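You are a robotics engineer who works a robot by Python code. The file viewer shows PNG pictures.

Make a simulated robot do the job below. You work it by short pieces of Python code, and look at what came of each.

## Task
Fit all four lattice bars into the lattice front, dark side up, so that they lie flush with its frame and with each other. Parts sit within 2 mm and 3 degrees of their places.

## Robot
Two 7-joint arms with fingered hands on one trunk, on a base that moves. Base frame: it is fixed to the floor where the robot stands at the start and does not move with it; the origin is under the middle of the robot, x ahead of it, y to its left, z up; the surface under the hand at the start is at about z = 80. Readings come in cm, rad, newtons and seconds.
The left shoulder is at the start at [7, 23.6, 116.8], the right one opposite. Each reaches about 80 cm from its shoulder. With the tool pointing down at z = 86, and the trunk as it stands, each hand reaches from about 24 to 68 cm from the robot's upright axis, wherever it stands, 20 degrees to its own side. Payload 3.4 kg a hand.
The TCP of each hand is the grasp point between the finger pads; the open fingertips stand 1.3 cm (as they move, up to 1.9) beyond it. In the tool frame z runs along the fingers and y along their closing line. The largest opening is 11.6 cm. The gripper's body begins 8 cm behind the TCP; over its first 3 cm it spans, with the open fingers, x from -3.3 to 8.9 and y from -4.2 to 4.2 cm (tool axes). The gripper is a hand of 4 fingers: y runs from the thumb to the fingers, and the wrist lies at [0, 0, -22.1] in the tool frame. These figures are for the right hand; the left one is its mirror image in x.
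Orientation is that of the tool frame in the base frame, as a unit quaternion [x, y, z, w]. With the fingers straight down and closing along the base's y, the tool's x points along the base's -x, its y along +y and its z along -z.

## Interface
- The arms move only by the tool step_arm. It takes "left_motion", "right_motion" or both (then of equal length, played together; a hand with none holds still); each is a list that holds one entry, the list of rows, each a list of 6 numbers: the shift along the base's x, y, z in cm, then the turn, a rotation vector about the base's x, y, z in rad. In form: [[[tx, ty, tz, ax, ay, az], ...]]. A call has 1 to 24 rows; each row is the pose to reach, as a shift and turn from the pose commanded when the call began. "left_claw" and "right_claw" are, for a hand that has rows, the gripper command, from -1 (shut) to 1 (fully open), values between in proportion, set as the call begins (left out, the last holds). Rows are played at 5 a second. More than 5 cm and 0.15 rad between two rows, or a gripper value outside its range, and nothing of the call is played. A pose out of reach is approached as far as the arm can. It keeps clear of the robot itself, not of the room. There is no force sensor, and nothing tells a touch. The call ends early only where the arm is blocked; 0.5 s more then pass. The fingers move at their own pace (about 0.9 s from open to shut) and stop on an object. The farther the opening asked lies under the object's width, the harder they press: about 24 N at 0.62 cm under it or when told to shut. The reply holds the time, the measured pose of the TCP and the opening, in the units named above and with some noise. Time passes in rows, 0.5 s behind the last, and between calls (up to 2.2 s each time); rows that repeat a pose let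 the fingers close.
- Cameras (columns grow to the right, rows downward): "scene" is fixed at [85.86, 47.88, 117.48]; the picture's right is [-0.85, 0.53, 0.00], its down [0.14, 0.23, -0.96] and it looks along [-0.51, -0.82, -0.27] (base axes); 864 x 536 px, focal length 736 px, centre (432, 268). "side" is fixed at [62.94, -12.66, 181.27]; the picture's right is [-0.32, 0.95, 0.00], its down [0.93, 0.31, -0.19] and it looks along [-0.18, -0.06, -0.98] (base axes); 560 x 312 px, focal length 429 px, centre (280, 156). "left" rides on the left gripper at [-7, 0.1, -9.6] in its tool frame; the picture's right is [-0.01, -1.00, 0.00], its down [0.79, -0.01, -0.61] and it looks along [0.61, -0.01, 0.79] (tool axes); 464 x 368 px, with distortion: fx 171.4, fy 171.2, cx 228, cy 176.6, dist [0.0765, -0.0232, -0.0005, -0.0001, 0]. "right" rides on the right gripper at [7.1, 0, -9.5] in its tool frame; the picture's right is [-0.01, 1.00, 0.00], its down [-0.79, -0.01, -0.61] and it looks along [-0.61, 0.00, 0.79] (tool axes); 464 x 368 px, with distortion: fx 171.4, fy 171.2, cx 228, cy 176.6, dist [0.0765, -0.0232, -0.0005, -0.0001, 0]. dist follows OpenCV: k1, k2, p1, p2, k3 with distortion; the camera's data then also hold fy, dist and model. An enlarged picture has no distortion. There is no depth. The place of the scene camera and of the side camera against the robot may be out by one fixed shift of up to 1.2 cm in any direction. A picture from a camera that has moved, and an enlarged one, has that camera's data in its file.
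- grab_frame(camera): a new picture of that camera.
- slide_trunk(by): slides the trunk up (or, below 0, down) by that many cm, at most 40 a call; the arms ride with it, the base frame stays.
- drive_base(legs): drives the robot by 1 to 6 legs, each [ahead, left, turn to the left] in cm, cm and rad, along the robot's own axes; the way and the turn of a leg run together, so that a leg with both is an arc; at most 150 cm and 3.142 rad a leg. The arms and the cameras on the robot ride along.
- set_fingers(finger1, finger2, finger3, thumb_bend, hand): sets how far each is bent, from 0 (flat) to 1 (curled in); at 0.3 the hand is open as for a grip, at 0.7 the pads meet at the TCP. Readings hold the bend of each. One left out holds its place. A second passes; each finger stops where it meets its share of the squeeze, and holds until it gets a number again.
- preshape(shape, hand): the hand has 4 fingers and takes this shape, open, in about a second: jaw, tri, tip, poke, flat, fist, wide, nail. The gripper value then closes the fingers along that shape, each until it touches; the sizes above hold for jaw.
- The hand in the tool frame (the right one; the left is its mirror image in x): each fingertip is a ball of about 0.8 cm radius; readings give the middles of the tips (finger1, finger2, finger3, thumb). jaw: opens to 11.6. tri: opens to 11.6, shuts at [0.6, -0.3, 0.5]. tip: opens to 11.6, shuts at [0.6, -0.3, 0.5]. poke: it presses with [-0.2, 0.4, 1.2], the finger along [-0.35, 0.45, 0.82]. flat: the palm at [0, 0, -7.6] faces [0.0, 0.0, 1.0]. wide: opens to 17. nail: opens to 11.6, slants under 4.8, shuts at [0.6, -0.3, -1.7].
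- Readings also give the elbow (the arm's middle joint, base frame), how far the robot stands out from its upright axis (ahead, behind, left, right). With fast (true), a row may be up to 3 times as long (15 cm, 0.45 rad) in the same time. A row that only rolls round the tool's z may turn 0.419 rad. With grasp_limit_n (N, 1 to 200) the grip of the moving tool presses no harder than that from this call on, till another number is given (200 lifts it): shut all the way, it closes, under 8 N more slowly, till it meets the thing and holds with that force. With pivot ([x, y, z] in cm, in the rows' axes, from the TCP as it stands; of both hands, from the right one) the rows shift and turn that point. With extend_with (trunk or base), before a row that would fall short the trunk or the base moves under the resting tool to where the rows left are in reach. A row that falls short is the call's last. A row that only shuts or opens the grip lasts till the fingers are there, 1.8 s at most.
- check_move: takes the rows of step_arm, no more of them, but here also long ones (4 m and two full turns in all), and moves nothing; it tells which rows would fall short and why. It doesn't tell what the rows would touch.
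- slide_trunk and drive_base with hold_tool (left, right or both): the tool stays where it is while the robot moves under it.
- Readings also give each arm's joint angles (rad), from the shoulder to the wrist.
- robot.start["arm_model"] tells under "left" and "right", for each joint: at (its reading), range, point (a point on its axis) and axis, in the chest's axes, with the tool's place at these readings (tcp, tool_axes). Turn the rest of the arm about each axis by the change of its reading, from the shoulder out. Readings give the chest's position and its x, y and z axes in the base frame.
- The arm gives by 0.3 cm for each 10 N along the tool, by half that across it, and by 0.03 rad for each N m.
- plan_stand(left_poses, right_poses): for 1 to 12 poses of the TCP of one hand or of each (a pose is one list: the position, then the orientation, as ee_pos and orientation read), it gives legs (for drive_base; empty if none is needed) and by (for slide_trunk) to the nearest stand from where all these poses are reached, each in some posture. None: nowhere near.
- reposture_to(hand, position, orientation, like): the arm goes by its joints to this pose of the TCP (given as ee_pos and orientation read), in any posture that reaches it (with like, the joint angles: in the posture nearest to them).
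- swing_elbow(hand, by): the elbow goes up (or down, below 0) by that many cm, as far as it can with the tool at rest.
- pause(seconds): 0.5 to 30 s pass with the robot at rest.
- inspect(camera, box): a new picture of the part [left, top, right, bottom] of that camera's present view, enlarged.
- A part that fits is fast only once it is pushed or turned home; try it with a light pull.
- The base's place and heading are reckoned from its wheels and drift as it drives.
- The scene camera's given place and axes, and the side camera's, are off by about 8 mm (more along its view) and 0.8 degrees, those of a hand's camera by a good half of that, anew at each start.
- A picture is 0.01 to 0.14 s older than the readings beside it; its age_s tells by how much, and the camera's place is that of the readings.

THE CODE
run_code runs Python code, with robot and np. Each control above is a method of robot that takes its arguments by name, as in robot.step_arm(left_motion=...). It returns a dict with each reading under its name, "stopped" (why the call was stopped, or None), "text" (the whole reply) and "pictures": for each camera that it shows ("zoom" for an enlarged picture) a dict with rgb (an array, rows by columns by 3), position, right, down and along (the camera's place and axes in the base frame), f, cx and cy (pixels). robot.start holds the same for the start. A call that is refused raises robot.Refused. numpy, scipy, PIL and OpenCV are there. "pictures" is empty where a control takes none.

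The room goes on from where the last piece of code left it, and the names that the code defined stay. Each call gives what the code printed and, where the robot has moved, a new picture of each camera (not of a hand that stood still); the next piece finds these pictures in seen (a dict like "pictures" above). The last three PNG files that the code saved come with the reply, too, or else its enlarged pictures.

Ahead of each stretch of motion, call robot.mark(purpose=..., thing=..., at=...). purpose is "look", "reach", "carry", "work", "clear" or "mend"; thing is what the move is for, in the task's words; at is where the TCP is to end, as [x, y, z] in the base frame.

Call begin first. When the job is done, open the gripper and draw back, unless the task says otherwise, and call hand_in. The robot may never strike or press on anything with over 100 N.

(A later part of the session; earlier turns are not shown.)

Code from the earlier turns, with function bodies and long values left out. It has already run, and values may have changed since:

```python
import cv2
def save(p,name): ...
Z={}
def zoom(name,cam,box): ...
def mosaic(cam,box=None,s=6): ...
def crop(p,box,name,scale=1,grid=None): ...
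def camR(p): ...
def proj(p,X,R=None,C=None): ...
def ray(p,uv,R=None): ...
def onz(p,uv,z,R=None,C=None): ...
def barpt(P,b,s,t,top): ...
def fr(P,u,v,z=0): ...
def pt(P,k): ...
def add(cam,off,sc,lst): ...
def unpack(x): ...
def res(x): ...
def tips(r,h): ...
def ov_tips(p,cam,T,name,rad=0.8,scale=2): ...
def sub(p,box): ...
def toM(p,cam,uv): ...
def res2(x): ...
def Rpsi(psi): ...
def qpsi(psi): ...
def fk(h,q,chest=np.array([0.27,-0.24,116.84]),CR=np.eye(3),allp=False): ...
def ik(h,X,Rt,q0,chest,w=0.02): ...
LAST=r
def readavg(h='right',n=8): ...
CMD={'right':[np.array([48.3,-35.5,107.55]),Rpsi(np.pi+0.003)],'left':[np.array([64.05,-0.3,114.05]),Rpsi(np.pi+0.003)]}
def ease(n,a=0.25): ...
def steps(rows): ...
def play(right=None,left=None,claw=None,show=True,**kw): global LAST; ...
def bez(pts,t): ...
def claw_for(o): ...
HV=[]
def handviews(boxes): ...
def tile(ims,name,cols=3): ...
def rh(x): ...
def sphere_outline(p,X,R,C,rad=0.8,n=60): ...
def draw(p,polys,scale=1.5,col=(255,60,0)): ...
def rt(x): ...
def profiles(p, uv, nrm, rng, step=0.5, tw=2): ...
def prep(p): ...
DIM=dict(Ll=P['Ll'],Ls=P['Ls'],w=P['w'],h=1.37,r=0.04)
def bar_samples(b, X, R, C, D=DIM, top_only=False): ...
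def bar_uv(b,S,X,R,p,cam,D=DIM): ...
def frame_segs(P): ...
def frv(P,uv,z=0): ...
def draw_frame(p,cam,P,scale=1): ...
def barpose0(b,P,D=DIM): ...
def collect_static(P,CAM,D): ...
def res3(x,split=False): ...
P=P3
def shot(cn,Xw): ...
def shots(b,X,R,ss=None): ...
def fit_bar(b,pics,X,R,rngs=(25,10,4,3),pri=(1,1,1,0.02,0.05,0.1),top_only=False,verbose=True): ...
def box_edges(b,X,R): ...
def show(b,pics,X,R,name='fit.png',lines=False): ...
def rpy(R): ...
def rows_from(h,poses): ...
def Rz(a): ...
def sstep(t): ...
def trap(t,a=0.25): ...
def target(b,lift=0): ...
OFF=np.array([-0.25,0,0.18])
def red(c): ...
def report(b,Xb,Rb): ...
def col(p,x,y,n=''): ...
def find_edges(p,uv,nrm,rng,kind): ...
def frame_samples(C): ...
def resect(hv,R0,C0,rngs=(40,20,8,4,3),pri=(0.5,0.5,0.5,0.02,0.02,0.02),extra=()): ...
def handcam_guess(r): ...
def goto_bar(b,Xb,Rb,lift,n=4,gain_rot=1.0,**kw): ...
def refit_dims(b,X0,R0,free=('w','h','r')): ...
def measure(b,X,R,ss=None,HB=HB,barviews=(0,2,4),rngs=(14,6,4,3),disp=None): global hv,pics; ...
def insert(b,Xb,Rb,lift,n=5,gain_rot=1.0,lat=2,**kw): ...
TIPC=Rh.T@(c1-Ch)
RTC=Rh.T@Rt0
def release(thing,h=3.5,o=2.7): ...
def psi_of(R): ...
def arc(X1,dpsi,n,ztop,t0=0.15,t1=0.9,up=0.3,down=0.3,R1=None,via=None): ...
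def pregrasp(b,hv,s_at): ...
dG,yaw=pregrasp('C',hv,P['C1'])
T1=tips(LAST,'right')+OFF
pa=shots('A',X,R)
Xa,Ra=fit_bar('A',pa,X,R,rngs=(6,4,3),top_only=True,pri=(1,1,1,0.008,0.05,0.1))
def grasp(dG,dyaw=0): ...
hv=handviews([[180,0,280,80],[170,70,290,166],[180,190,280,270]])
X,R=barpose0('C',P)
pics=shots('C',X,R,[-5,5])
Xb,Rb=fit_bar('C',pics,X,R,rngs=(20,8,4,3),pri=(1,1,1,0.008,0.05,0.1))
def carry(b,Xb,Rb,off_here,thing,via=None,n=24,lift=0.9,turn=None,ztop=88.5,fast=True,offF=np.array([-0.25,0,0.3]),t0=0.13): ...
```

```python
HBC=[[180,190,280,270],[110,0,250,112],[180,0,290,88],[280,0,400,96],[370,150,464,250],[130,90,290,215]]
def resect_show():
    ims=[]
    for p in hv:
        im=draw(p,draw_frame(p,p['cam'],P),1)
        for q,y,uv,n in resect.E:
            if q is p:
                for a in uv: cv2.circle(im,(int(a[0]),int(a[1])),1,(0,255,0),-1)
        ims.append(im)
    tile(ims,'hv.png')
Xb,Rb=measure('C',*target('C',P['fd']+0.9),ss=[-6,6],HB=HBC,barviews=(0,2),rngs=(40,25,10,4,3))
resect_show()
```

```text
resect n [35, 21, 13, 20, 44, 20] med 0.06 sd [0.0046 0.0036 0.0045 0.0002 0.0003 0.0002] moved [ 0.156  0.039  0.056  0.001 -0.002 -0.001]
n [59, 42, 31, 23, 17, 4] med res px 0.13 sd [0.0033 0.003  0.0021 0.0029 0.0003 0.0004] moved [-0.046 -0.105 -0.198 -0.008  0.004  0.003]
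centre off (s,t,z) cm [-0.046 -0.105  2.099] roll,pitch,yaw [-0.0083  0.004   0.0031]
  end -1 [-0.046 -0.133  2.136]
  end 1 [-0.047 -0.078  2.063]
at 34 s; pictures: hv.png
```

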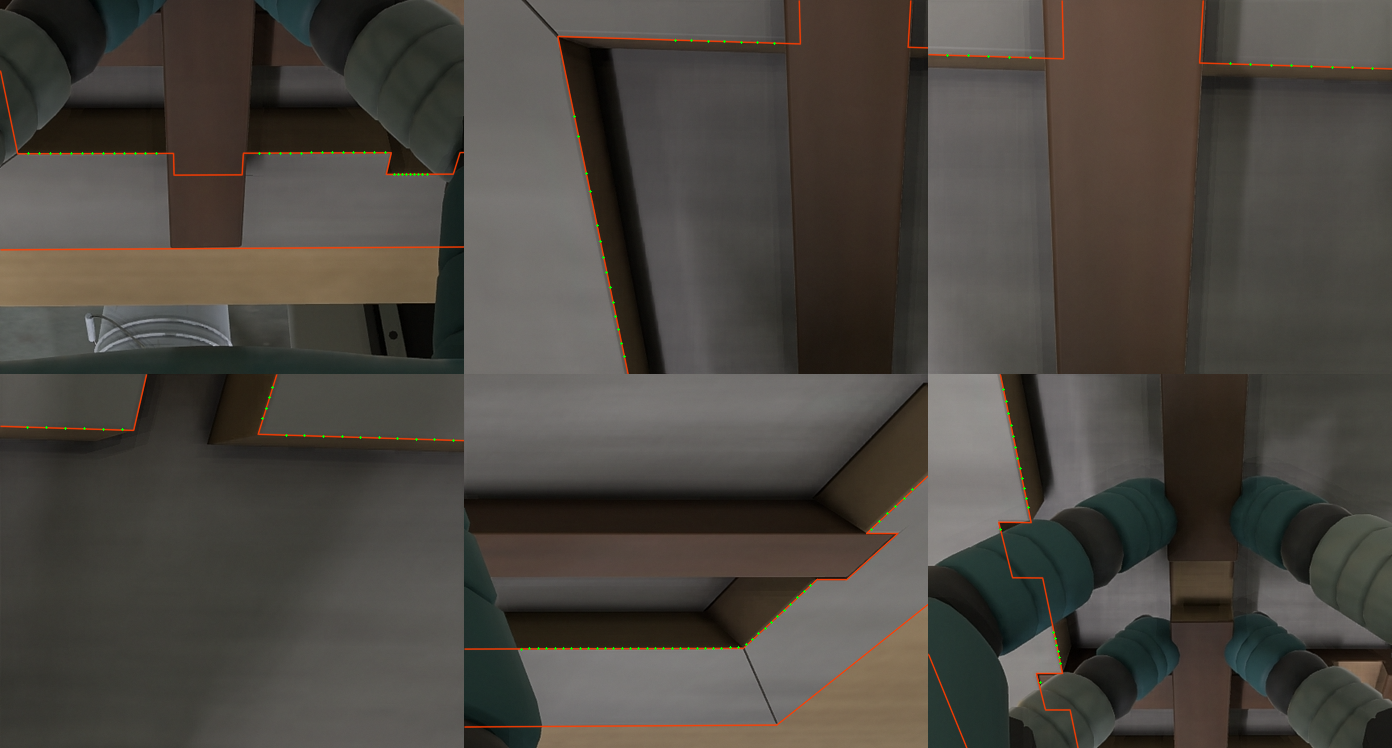

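View /workdir/runs/start0/fit.png

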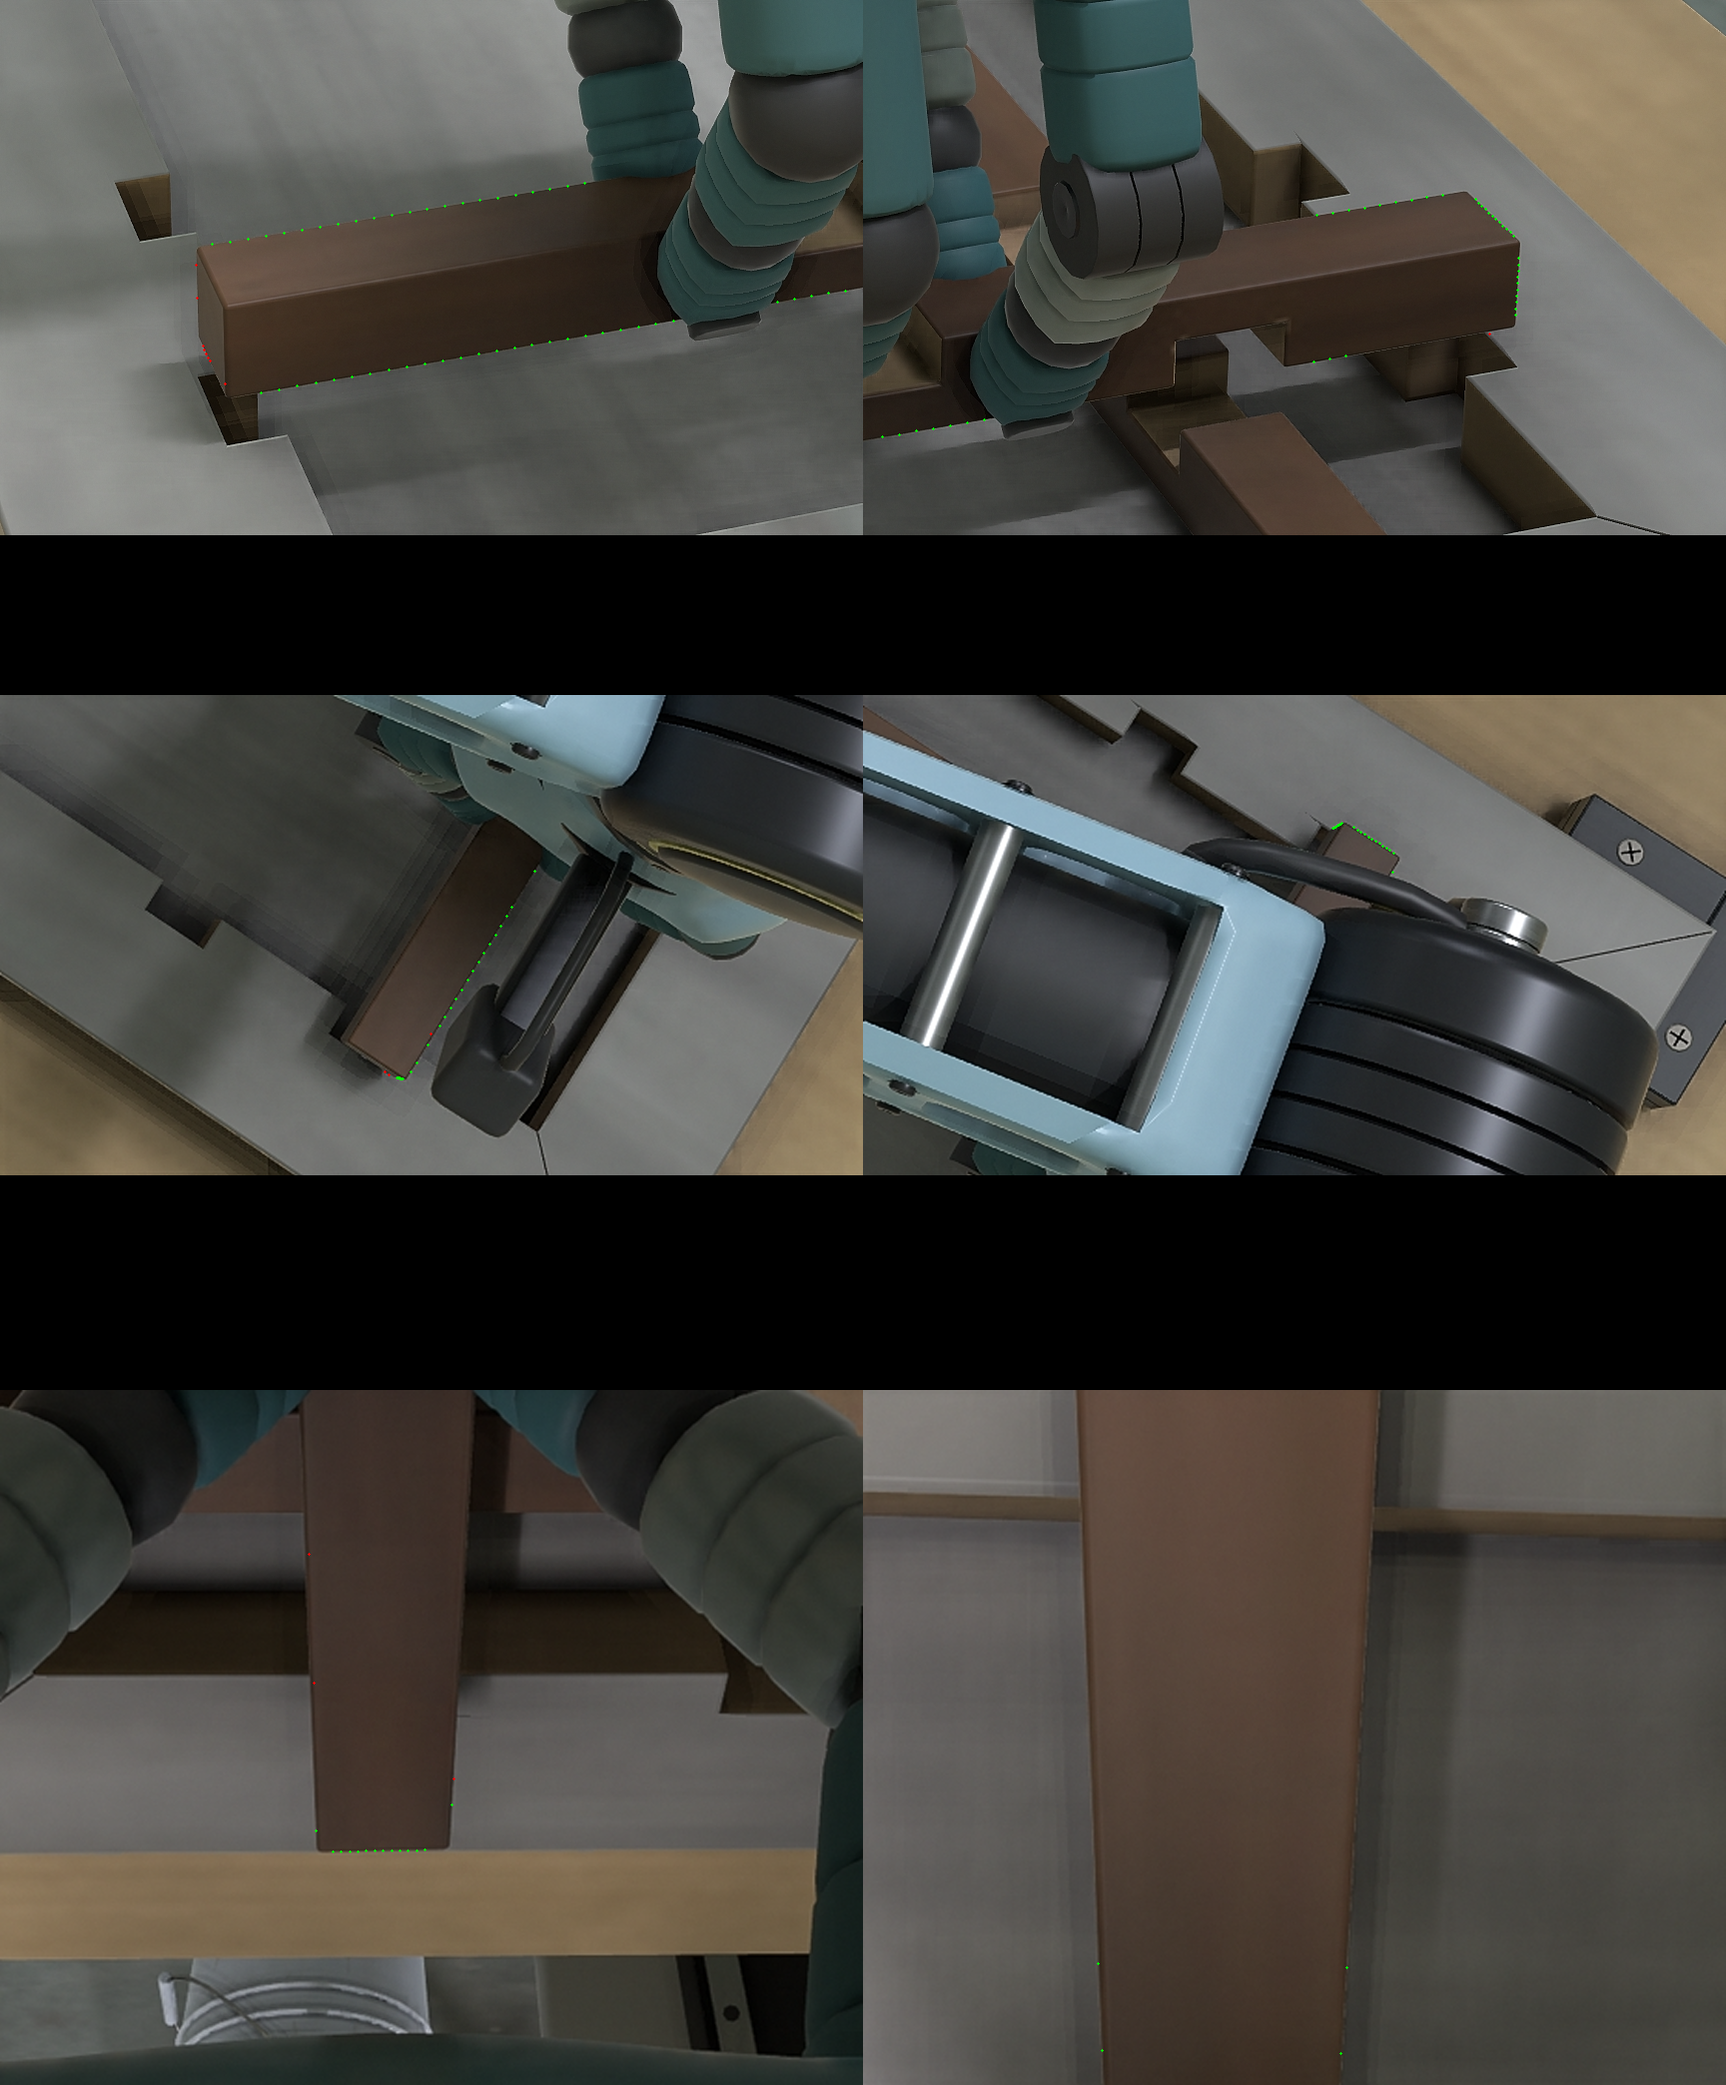

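```python
Xc,Rc=refit_dims('C',Xb,Rb,free=('Ls',))
r=goto_bar('C',Xc,Rc,P['fd']+0.15,gain_rot=0.9,n=3)
Xb,Rb=measure('C',*target('C',P['fd']+0.15),ss=[-6,6],HB=HBC,barviews=(0,2),rngs=(14,8,4,3),disp=[0,1,2,3])
Xc,Rc=refit_dims('C',Xb,Rb,free=('Ls',))
```

```text
dims {'Ls': np.float64(18.138)} med 0.13030828350604498 [0.002  0.0027 0.0018 0.0027 0.0003 0.0004 0.0039]
centre off (s,t,z) cm [-0.054 -0.102  2.097] roll,pitch,yaw [-0.0095  0.0044  0.0035]
  end -1 [-0.054 -0.133  2.137]
  end 1 [-0.054 -0.07   2.056]
shift [-0.074 -0.079 -0.551] turn [-0.0072  0.0061 -0.0031]
t 35.1 stopped None pos [54.19  4.77 84.74] err [-0.01  0.08  0.05] [-0.0036  0.0053  0.0053] w 1.17
 tips [[1.92, 1.33, 0.41], [-1.89, 1.18, 0.52], [-1.94, -1.25, 0.43], [1.94, -1.18, 0.39]] q [1.155, 0.173, -1.468, 1.698, -1.965, 1.655, 0.154] elbow [49.31, -25.5, 105.71] chest [17.19, 0.21, 116.61]
  []
resect n [39, 26, 13, 16, 42, 18] med 0.05 sd [0.0044 0.0033 0.0046 0.0002 0.0003 0.0002] moved [ 0.162  0.008 -0.029  0.002 -0.002 -0.001]
n [52, 43, 28, 16, 14, 6] med res px 0.11 sd [0.0038 0.003  0.0021 0.0029 0.0003 0.0004] moved [-0.056  0.058  0.019 -0.003 -0.008  0.003]
centre off (s,t,z) cm [-0.056  0.058  1.566] roll,pitch,yaw [-0.0033 -0.0079  0.0029]
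  end -1 [-0.055  0.032  1.495]
  end 1 [-0.056  0.085  1.637]
dims {'Ls': np.float64(18.14)} med 0.10237279249833124 [0.0024 0.0027 0.0019 0.0029 0.0003 0.0004 0.0048]
centre off (s,t,z) cm [-0.066  0.062  1.563] roll,pitch,yaw [-0.0038 -0.0075  0.0034]
  end -1 [-0.066  0.031  1.495]
  end 1 [-0.066  0.093  1.631]
at 35 s; pictures: scene, right, side, fit.png
```

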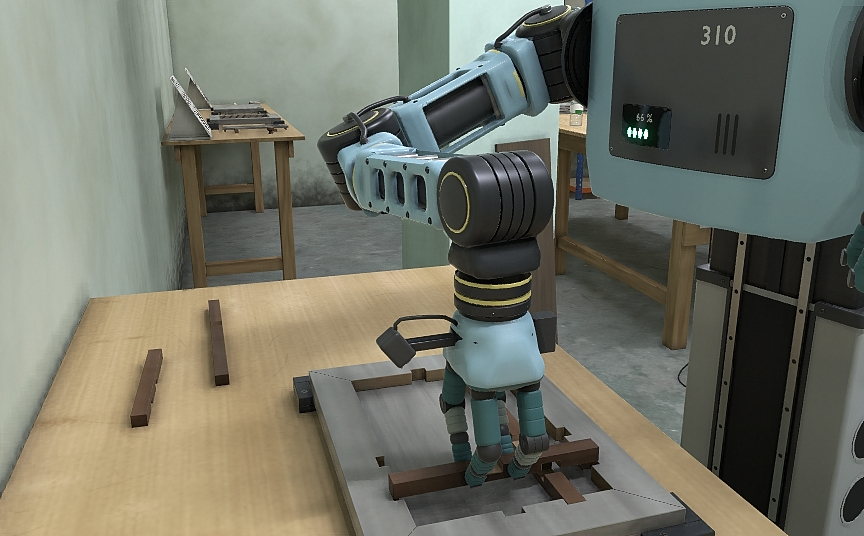

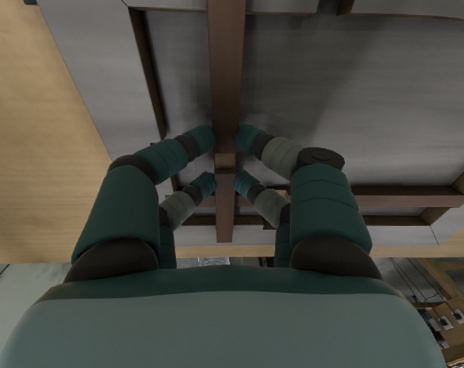

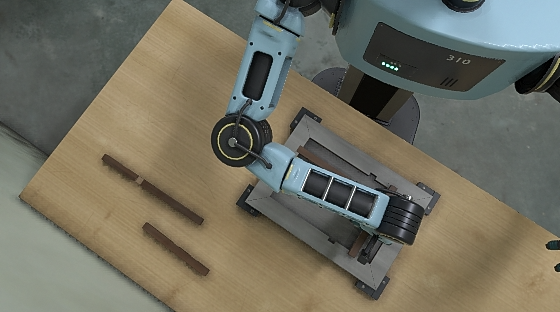

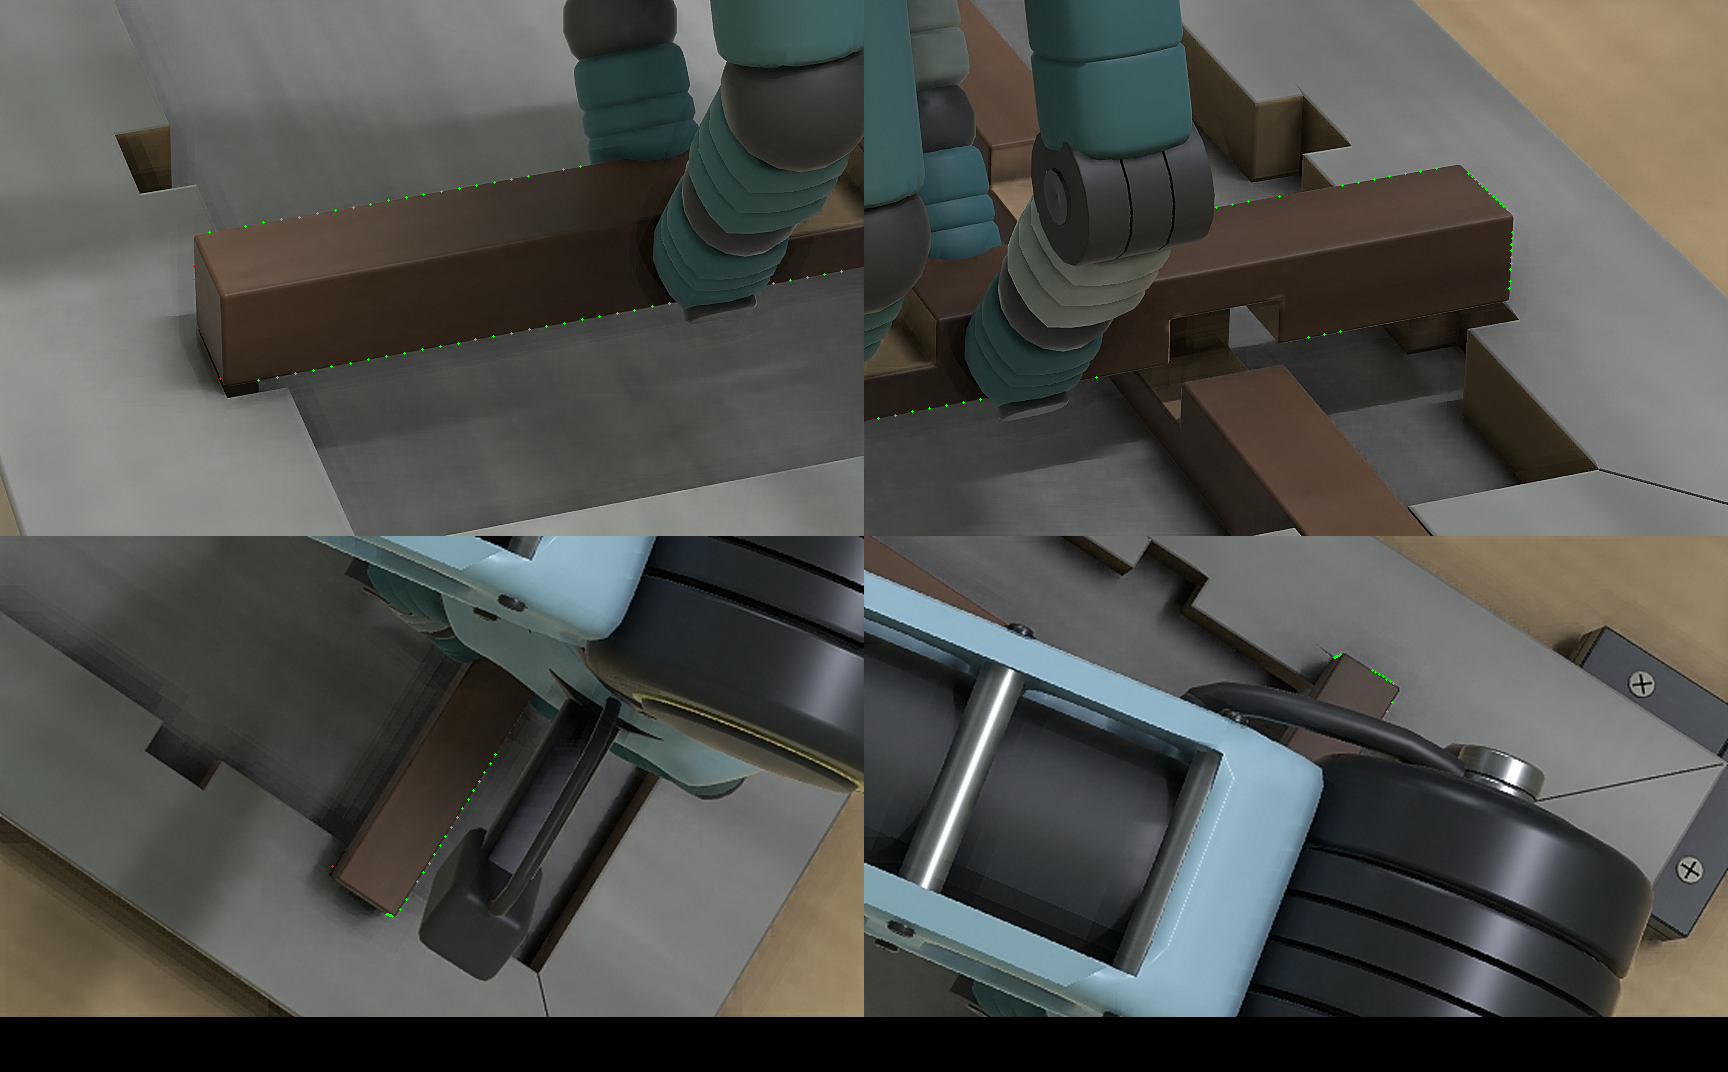

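```python
DIM['Ls']=18.139
Xa_=Xc.copy(); Xt,_=target('C'); Xa_[:2]=Xt[:2]+(Xc[:2]-Xt[:2])*0.9
r=insert('C',Xa_,Rc,1.0,n=5,gain_rot=0.5)
Xb,Rb=measure('C',*target('C',1.0),ss=[-6,6],HB=HBC,barviews=(0,2),rngs=(20,10,4,3),disp=[0,1,2,3])
```

```text
shift [-0.046  0.071 -0.562] turn [-0.0028 -0.0031 -0.0017]
t 36.4 stopped None pos [54.24  4.8  84.16] err [0.08 0.04 0.03] [ 0.0001 -0.0017  0.007 ] w 1.17
 tips [[1.92, 1.33, 0.41], [-1.89, 1.18, 0.52], [-1.94, -1.25, 0.43], [1.94, -1.18, 0.39]] q [1.148, 0.173, -1.48, 1.702, -1.983, 1.642, 0.159] elbow [49.33, -24.98, 105.79] chest [17.19, 0.21, 116.61]
  []
resect n [37, 21, 12, 16, 39, 18] med 0.05 sd [0.0049 0.0033 0.0051 0.0002 0.0004 0.0002] moved [ 0.08   0.039  0.03   0.002 -0.002 -0.001]
n [41, 47, 33, 22, 8, 2] med res px 0.13 sd [0.0041 0.0038 0.0026 0.0034 0.0004 0.0005] moved [-0.026  0.001  0.05  -0.005  0.003  0.003]
centre off (s,t,z) cm [-2.60e-02  1.00e-03  1.05e+00] roll,pitch,yaw [-0.0053  0.0031  0.0026]
  end -1 [-0.025 -0.022  1.078]
  end 1 [-0.026  0.025  1.021]
at 36 s; pictures: scene, right, side, fit.png
```

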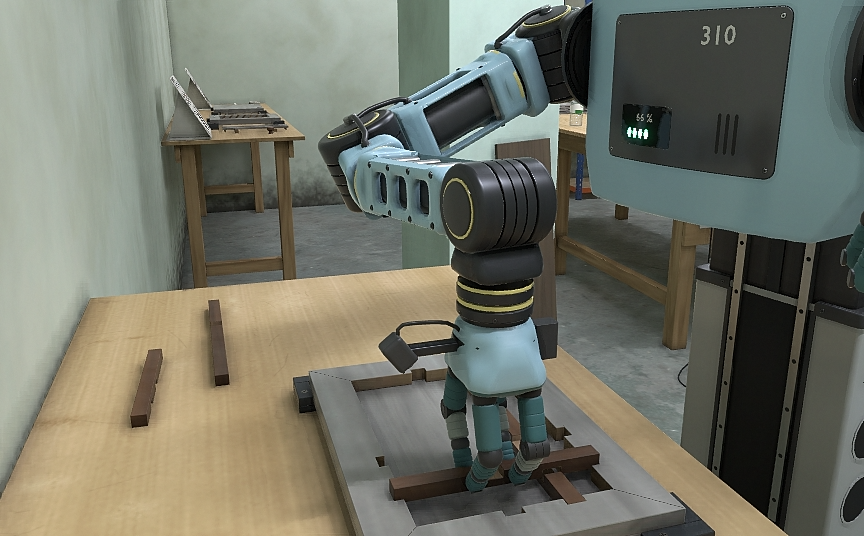

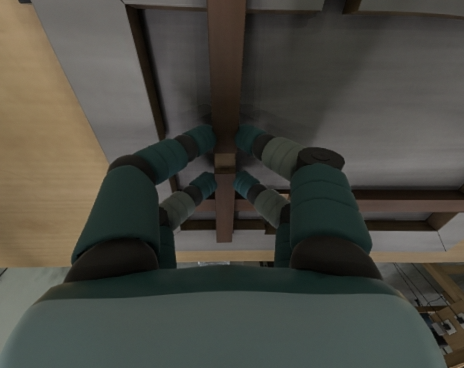

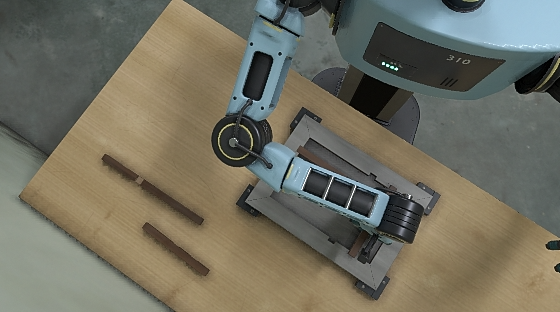

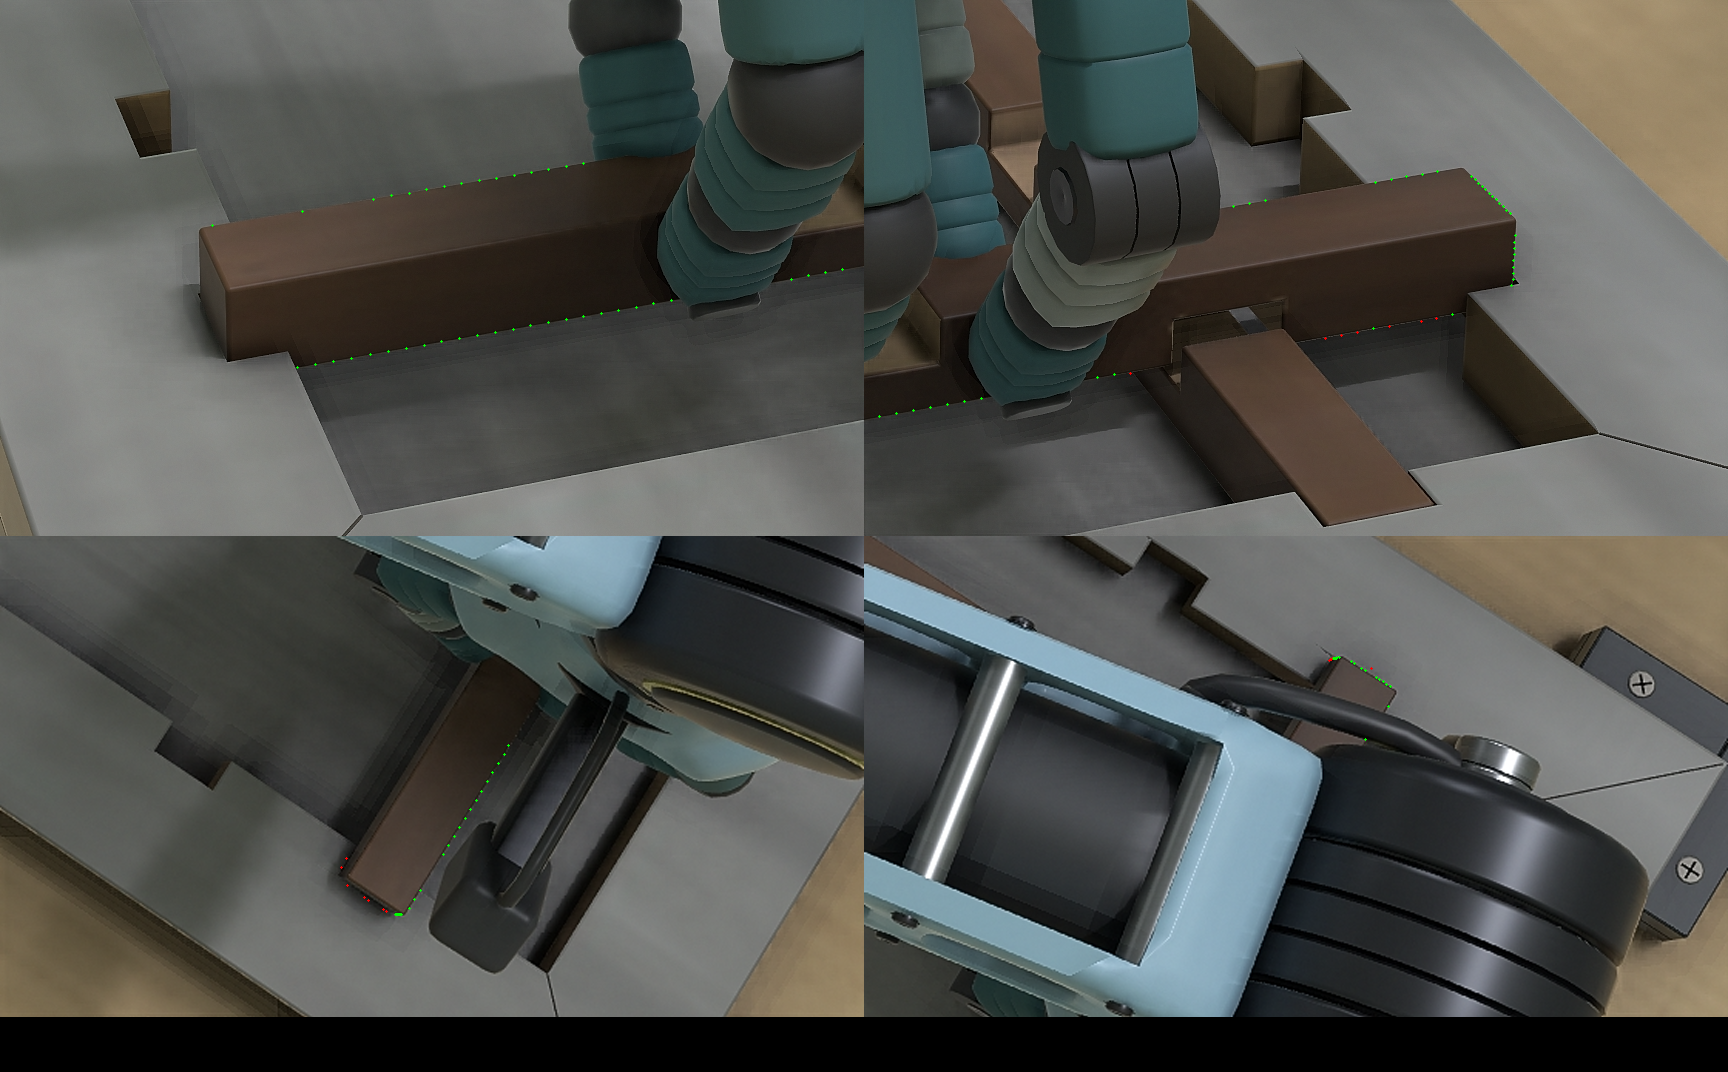

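```python
r=insert('C',Xb,Rb,-0.08,n=5,gain_rot=0.0,lat=1)
Xb,Rb=measure('C',*target('C',0.0),ss=[-6,6],HB=HBC,barviews=(0,2),rngs=(14,8,4,3),disp=[0,1,2,3])
```

```text
shift [-0.024  0.008 -1.13 ] turn [-0.  0. -0.]
t 37.8 stopped None pos [54.01  4.89 83.12] err [-0.12  0.12  0.12] [-0.0017  0.0005  0.005 ] w 1.17
 tips [[1.92, 1.33, 0.41], [-1.89, 1.18, 0.52], [-1.94, -1.25, 0.43], [1.94, -1.18, 0.39]] q [1.136, 0.166, -1.497, 1.682, -1.998, 1.623, 0.155] elbow [49.02, -25.15, 105.11] chest [17.06, 0.21, 116.54]
  []
resect n [33, 15, 10, 11, 41, 17] med 0.05 sd [0.019  0.0056 0.0213 0.0003 0.0015 0.0002] moved [ 0.255  0.004  0.015  0.002 -0.003 -0.   ]
n [41, 32, 37, 24, 3, 1] med res px 0.27 sd [0.0061 0.0058 0.0041 0.0037 0.0005 0.0007] moved [ 0.047 -0.051  0.027 -0.001 -0.001 -0.001]
centre off (s,t,z) cm [ 0.047 -0.051  0.027] roll,pitch,yaw [-0.0008 -0.0014 -0.0005]
  end -1 [ 0.047 -0.047  0.015]
  end 1 [ 0.047 -0.056  0.04 ]
at 38 s; pictures: scene, right, side, fit.png
```

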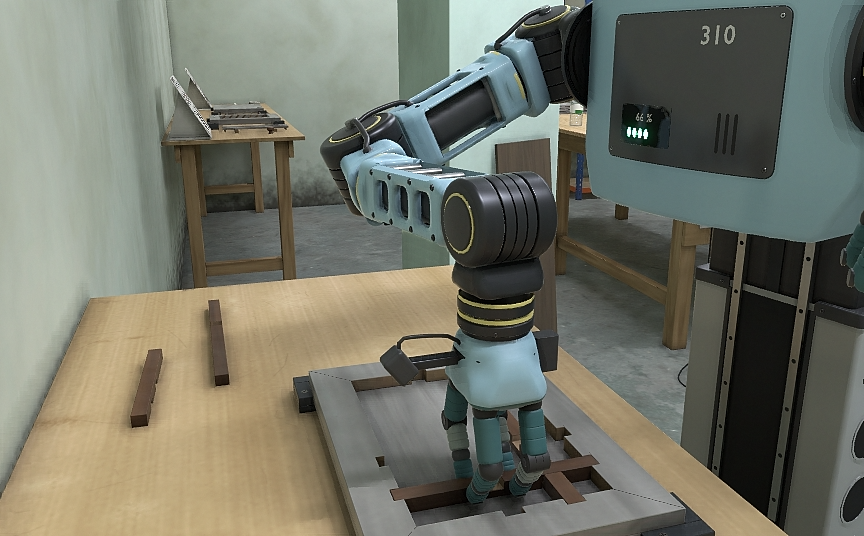

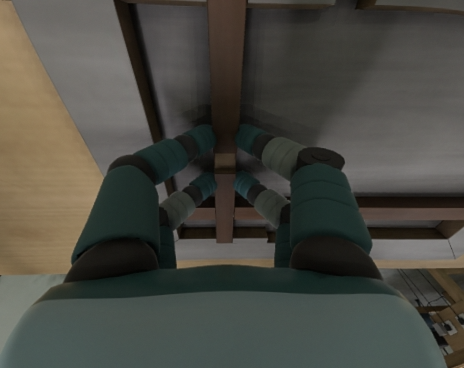

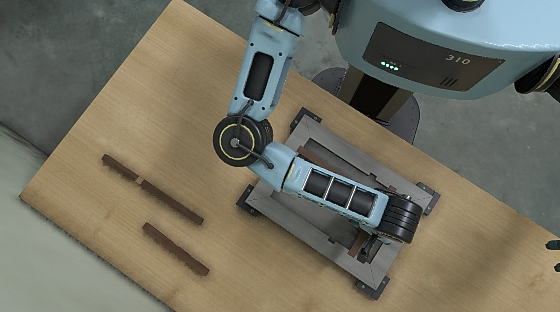

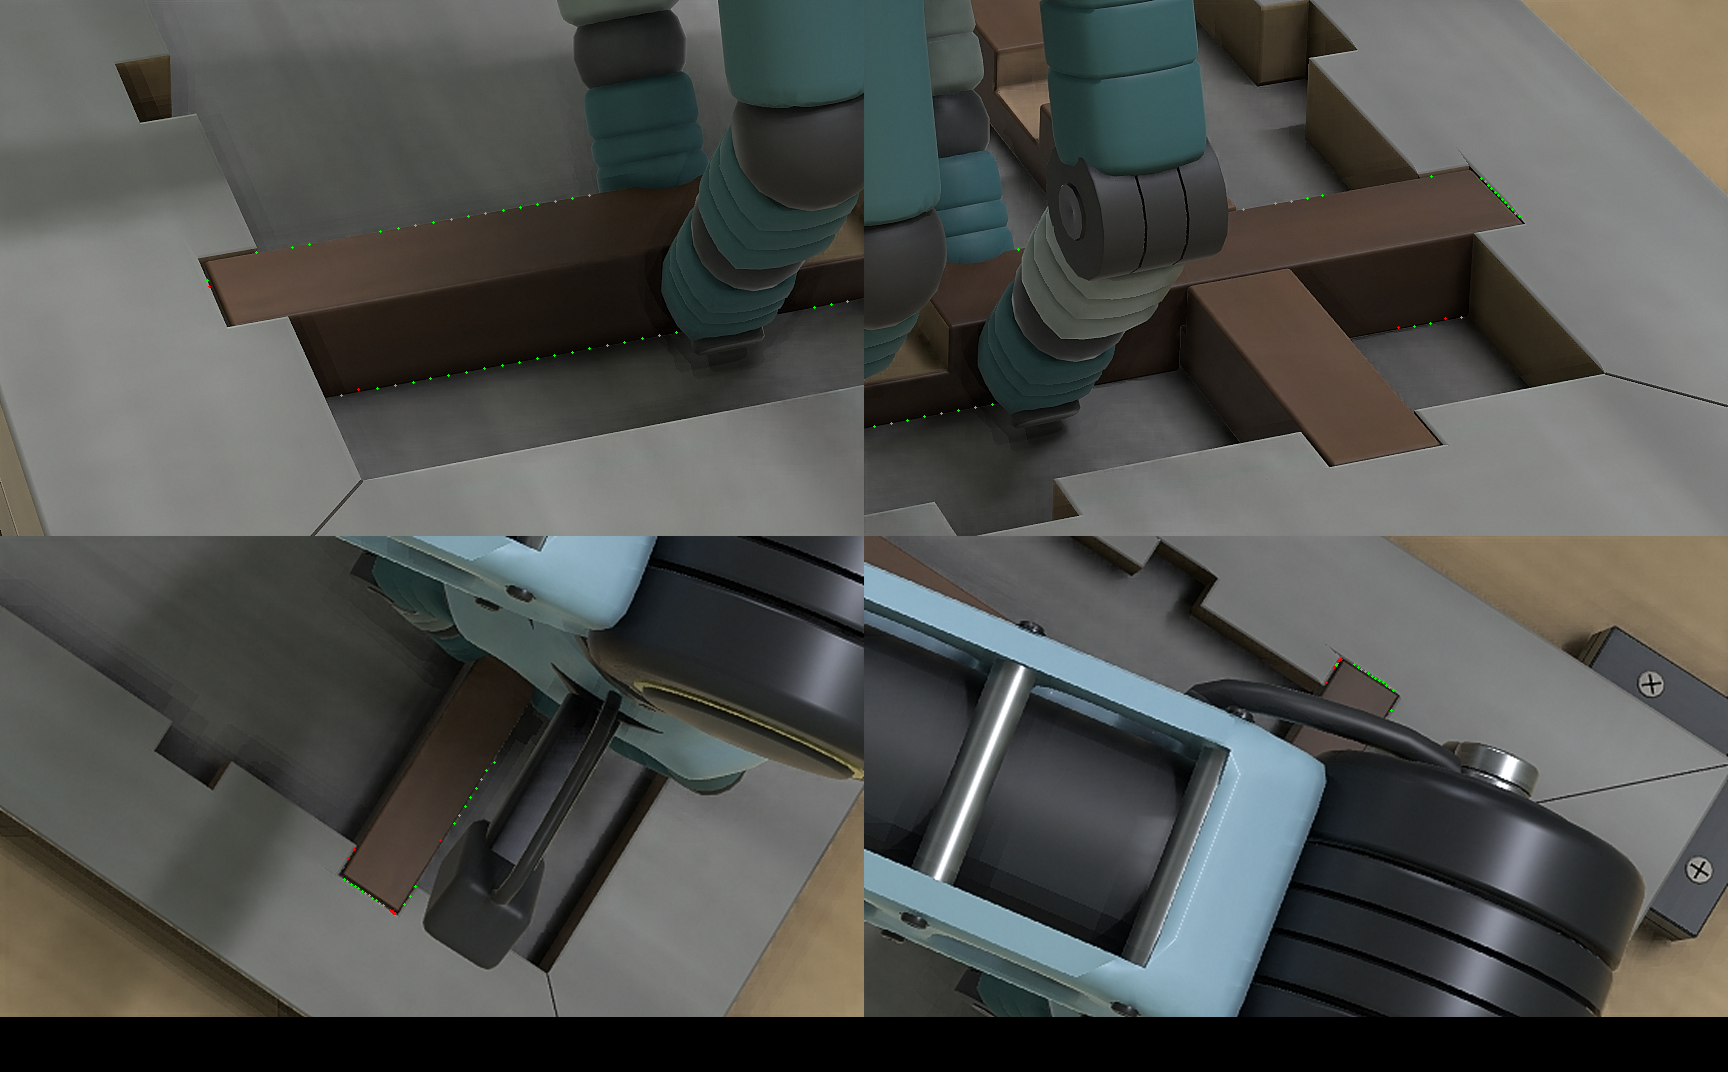

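```python
r=release("short lattice bar with one top and one under notch")
dB=np.array([np.cos(P['Bth']),np.sin(P['Bth']),0])
XB=np.array([P['Bx'],P['By'],0])+dB*0.3+[0.35,0,81.47+2.0]
psB=P['Bth']-np.pi
dpsi=psB-psi_of(CMD['right'][1]); print(dpsi)
path=arc(XB,dpsi,18,88.5,t0=0.0,t1=0.92,up=0.25,down=0.4,R1=Rpsi(psB),via=(61,-20))
print(steps(rows_from('right',path)))
txt=robot.check_move(right_motion=[rows_from('right',path)])['text']; print(txt)
if txt.startswith('every row'):
    robot.mark(purpose="reach",thing="long lattice bar with one top and one under notch",at=[float(XB[0]),float(XB[1]),81.47])
    r=play(right=path)
    hv=handviews([[180,0,280,80],[170,70,290,166],[180,170,280,260]]); HV.append((LAST,hv))
    dG,yaw=pregrasp('B',hv,0.3); print(dG)
    zoom('g1','scene',[145,280,289,369]); T1=tips(LAST,'right')+OFF; ov_tips(Z['g1'],'scene',T1,'o1.png',scale=1.5)
```

```text
t 40.1 stopped None pos [54.01  4.9  86.62] err [-0.12  0.13  0.12] [-0.0017  0.0005  0.005 ] w 2.78
 tips [[1.86, 2.23, 0.55], [-1.87, 2.07, 0.52], [-1.92, -2.21, 0.4], [1.83, -2.21, 0.54]] q [1.183, 0.169, -1.449, 1.726, -1.943, 1.686, 0.178] elbow [49.58, -25.11, 106.54] chest [17.07, 0.27, 116.6]
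  []
-1.581772078367076
(np.float64(4.09), np.float64(0.127))
every row is in reach
right fingertips at the last pose, as now bent (base frame): [[60.4, -46.0, 83.0], [61.4, -42.3, 83.0], [65.5, -43.3, 83.1], [64.6, -47.0, 83.0]]
t 44.1 stopped None pos [ 63.06 -44.75  83.43] err [ 0.06 -0.03 -0.04] [ 0.0012 -0.0016  0.0056] w 2.78
 tips [[1.86, 2.23, 0.55], [-1.87, 2.07, 0.52], [-1.92, -2.21, 0.4], [1.83, -2.21, 0.54]] q [0.942, 1.288, -1.138, 1.546, -1.735, 1.388, 0.482] elbow [33.36, -49.0, 111.42] chest [17.15, 0.06, 116.54]
  []
n [6, 14, 39] med res px 0.08 sd [0.0831 0.0054 0.096  0.004  0.0065 0.0004] moved [-0.18  -0.058  0.101  0.001  0.001  0.001]
tips along 0.52 across 0.07 above table 2.91; hand yaw - bar yaw 0.0069
[ 0.01472421 -0.23584574 -1.92786508]
g1 {'f': 4417.9, 'cx': 1722.0, 'cy': -71.0, 'rgb': (536, 864, 3)}
o1.png [518.5 213. ] 35.5
o1.png [521.2 268.4] 36.8
o1.png [315. 287.] 37.3
o1.png [312.5 235.3] 36.0
at 44 s; pictures: scene, right, side, fit.png, g1.png, o1.png
```

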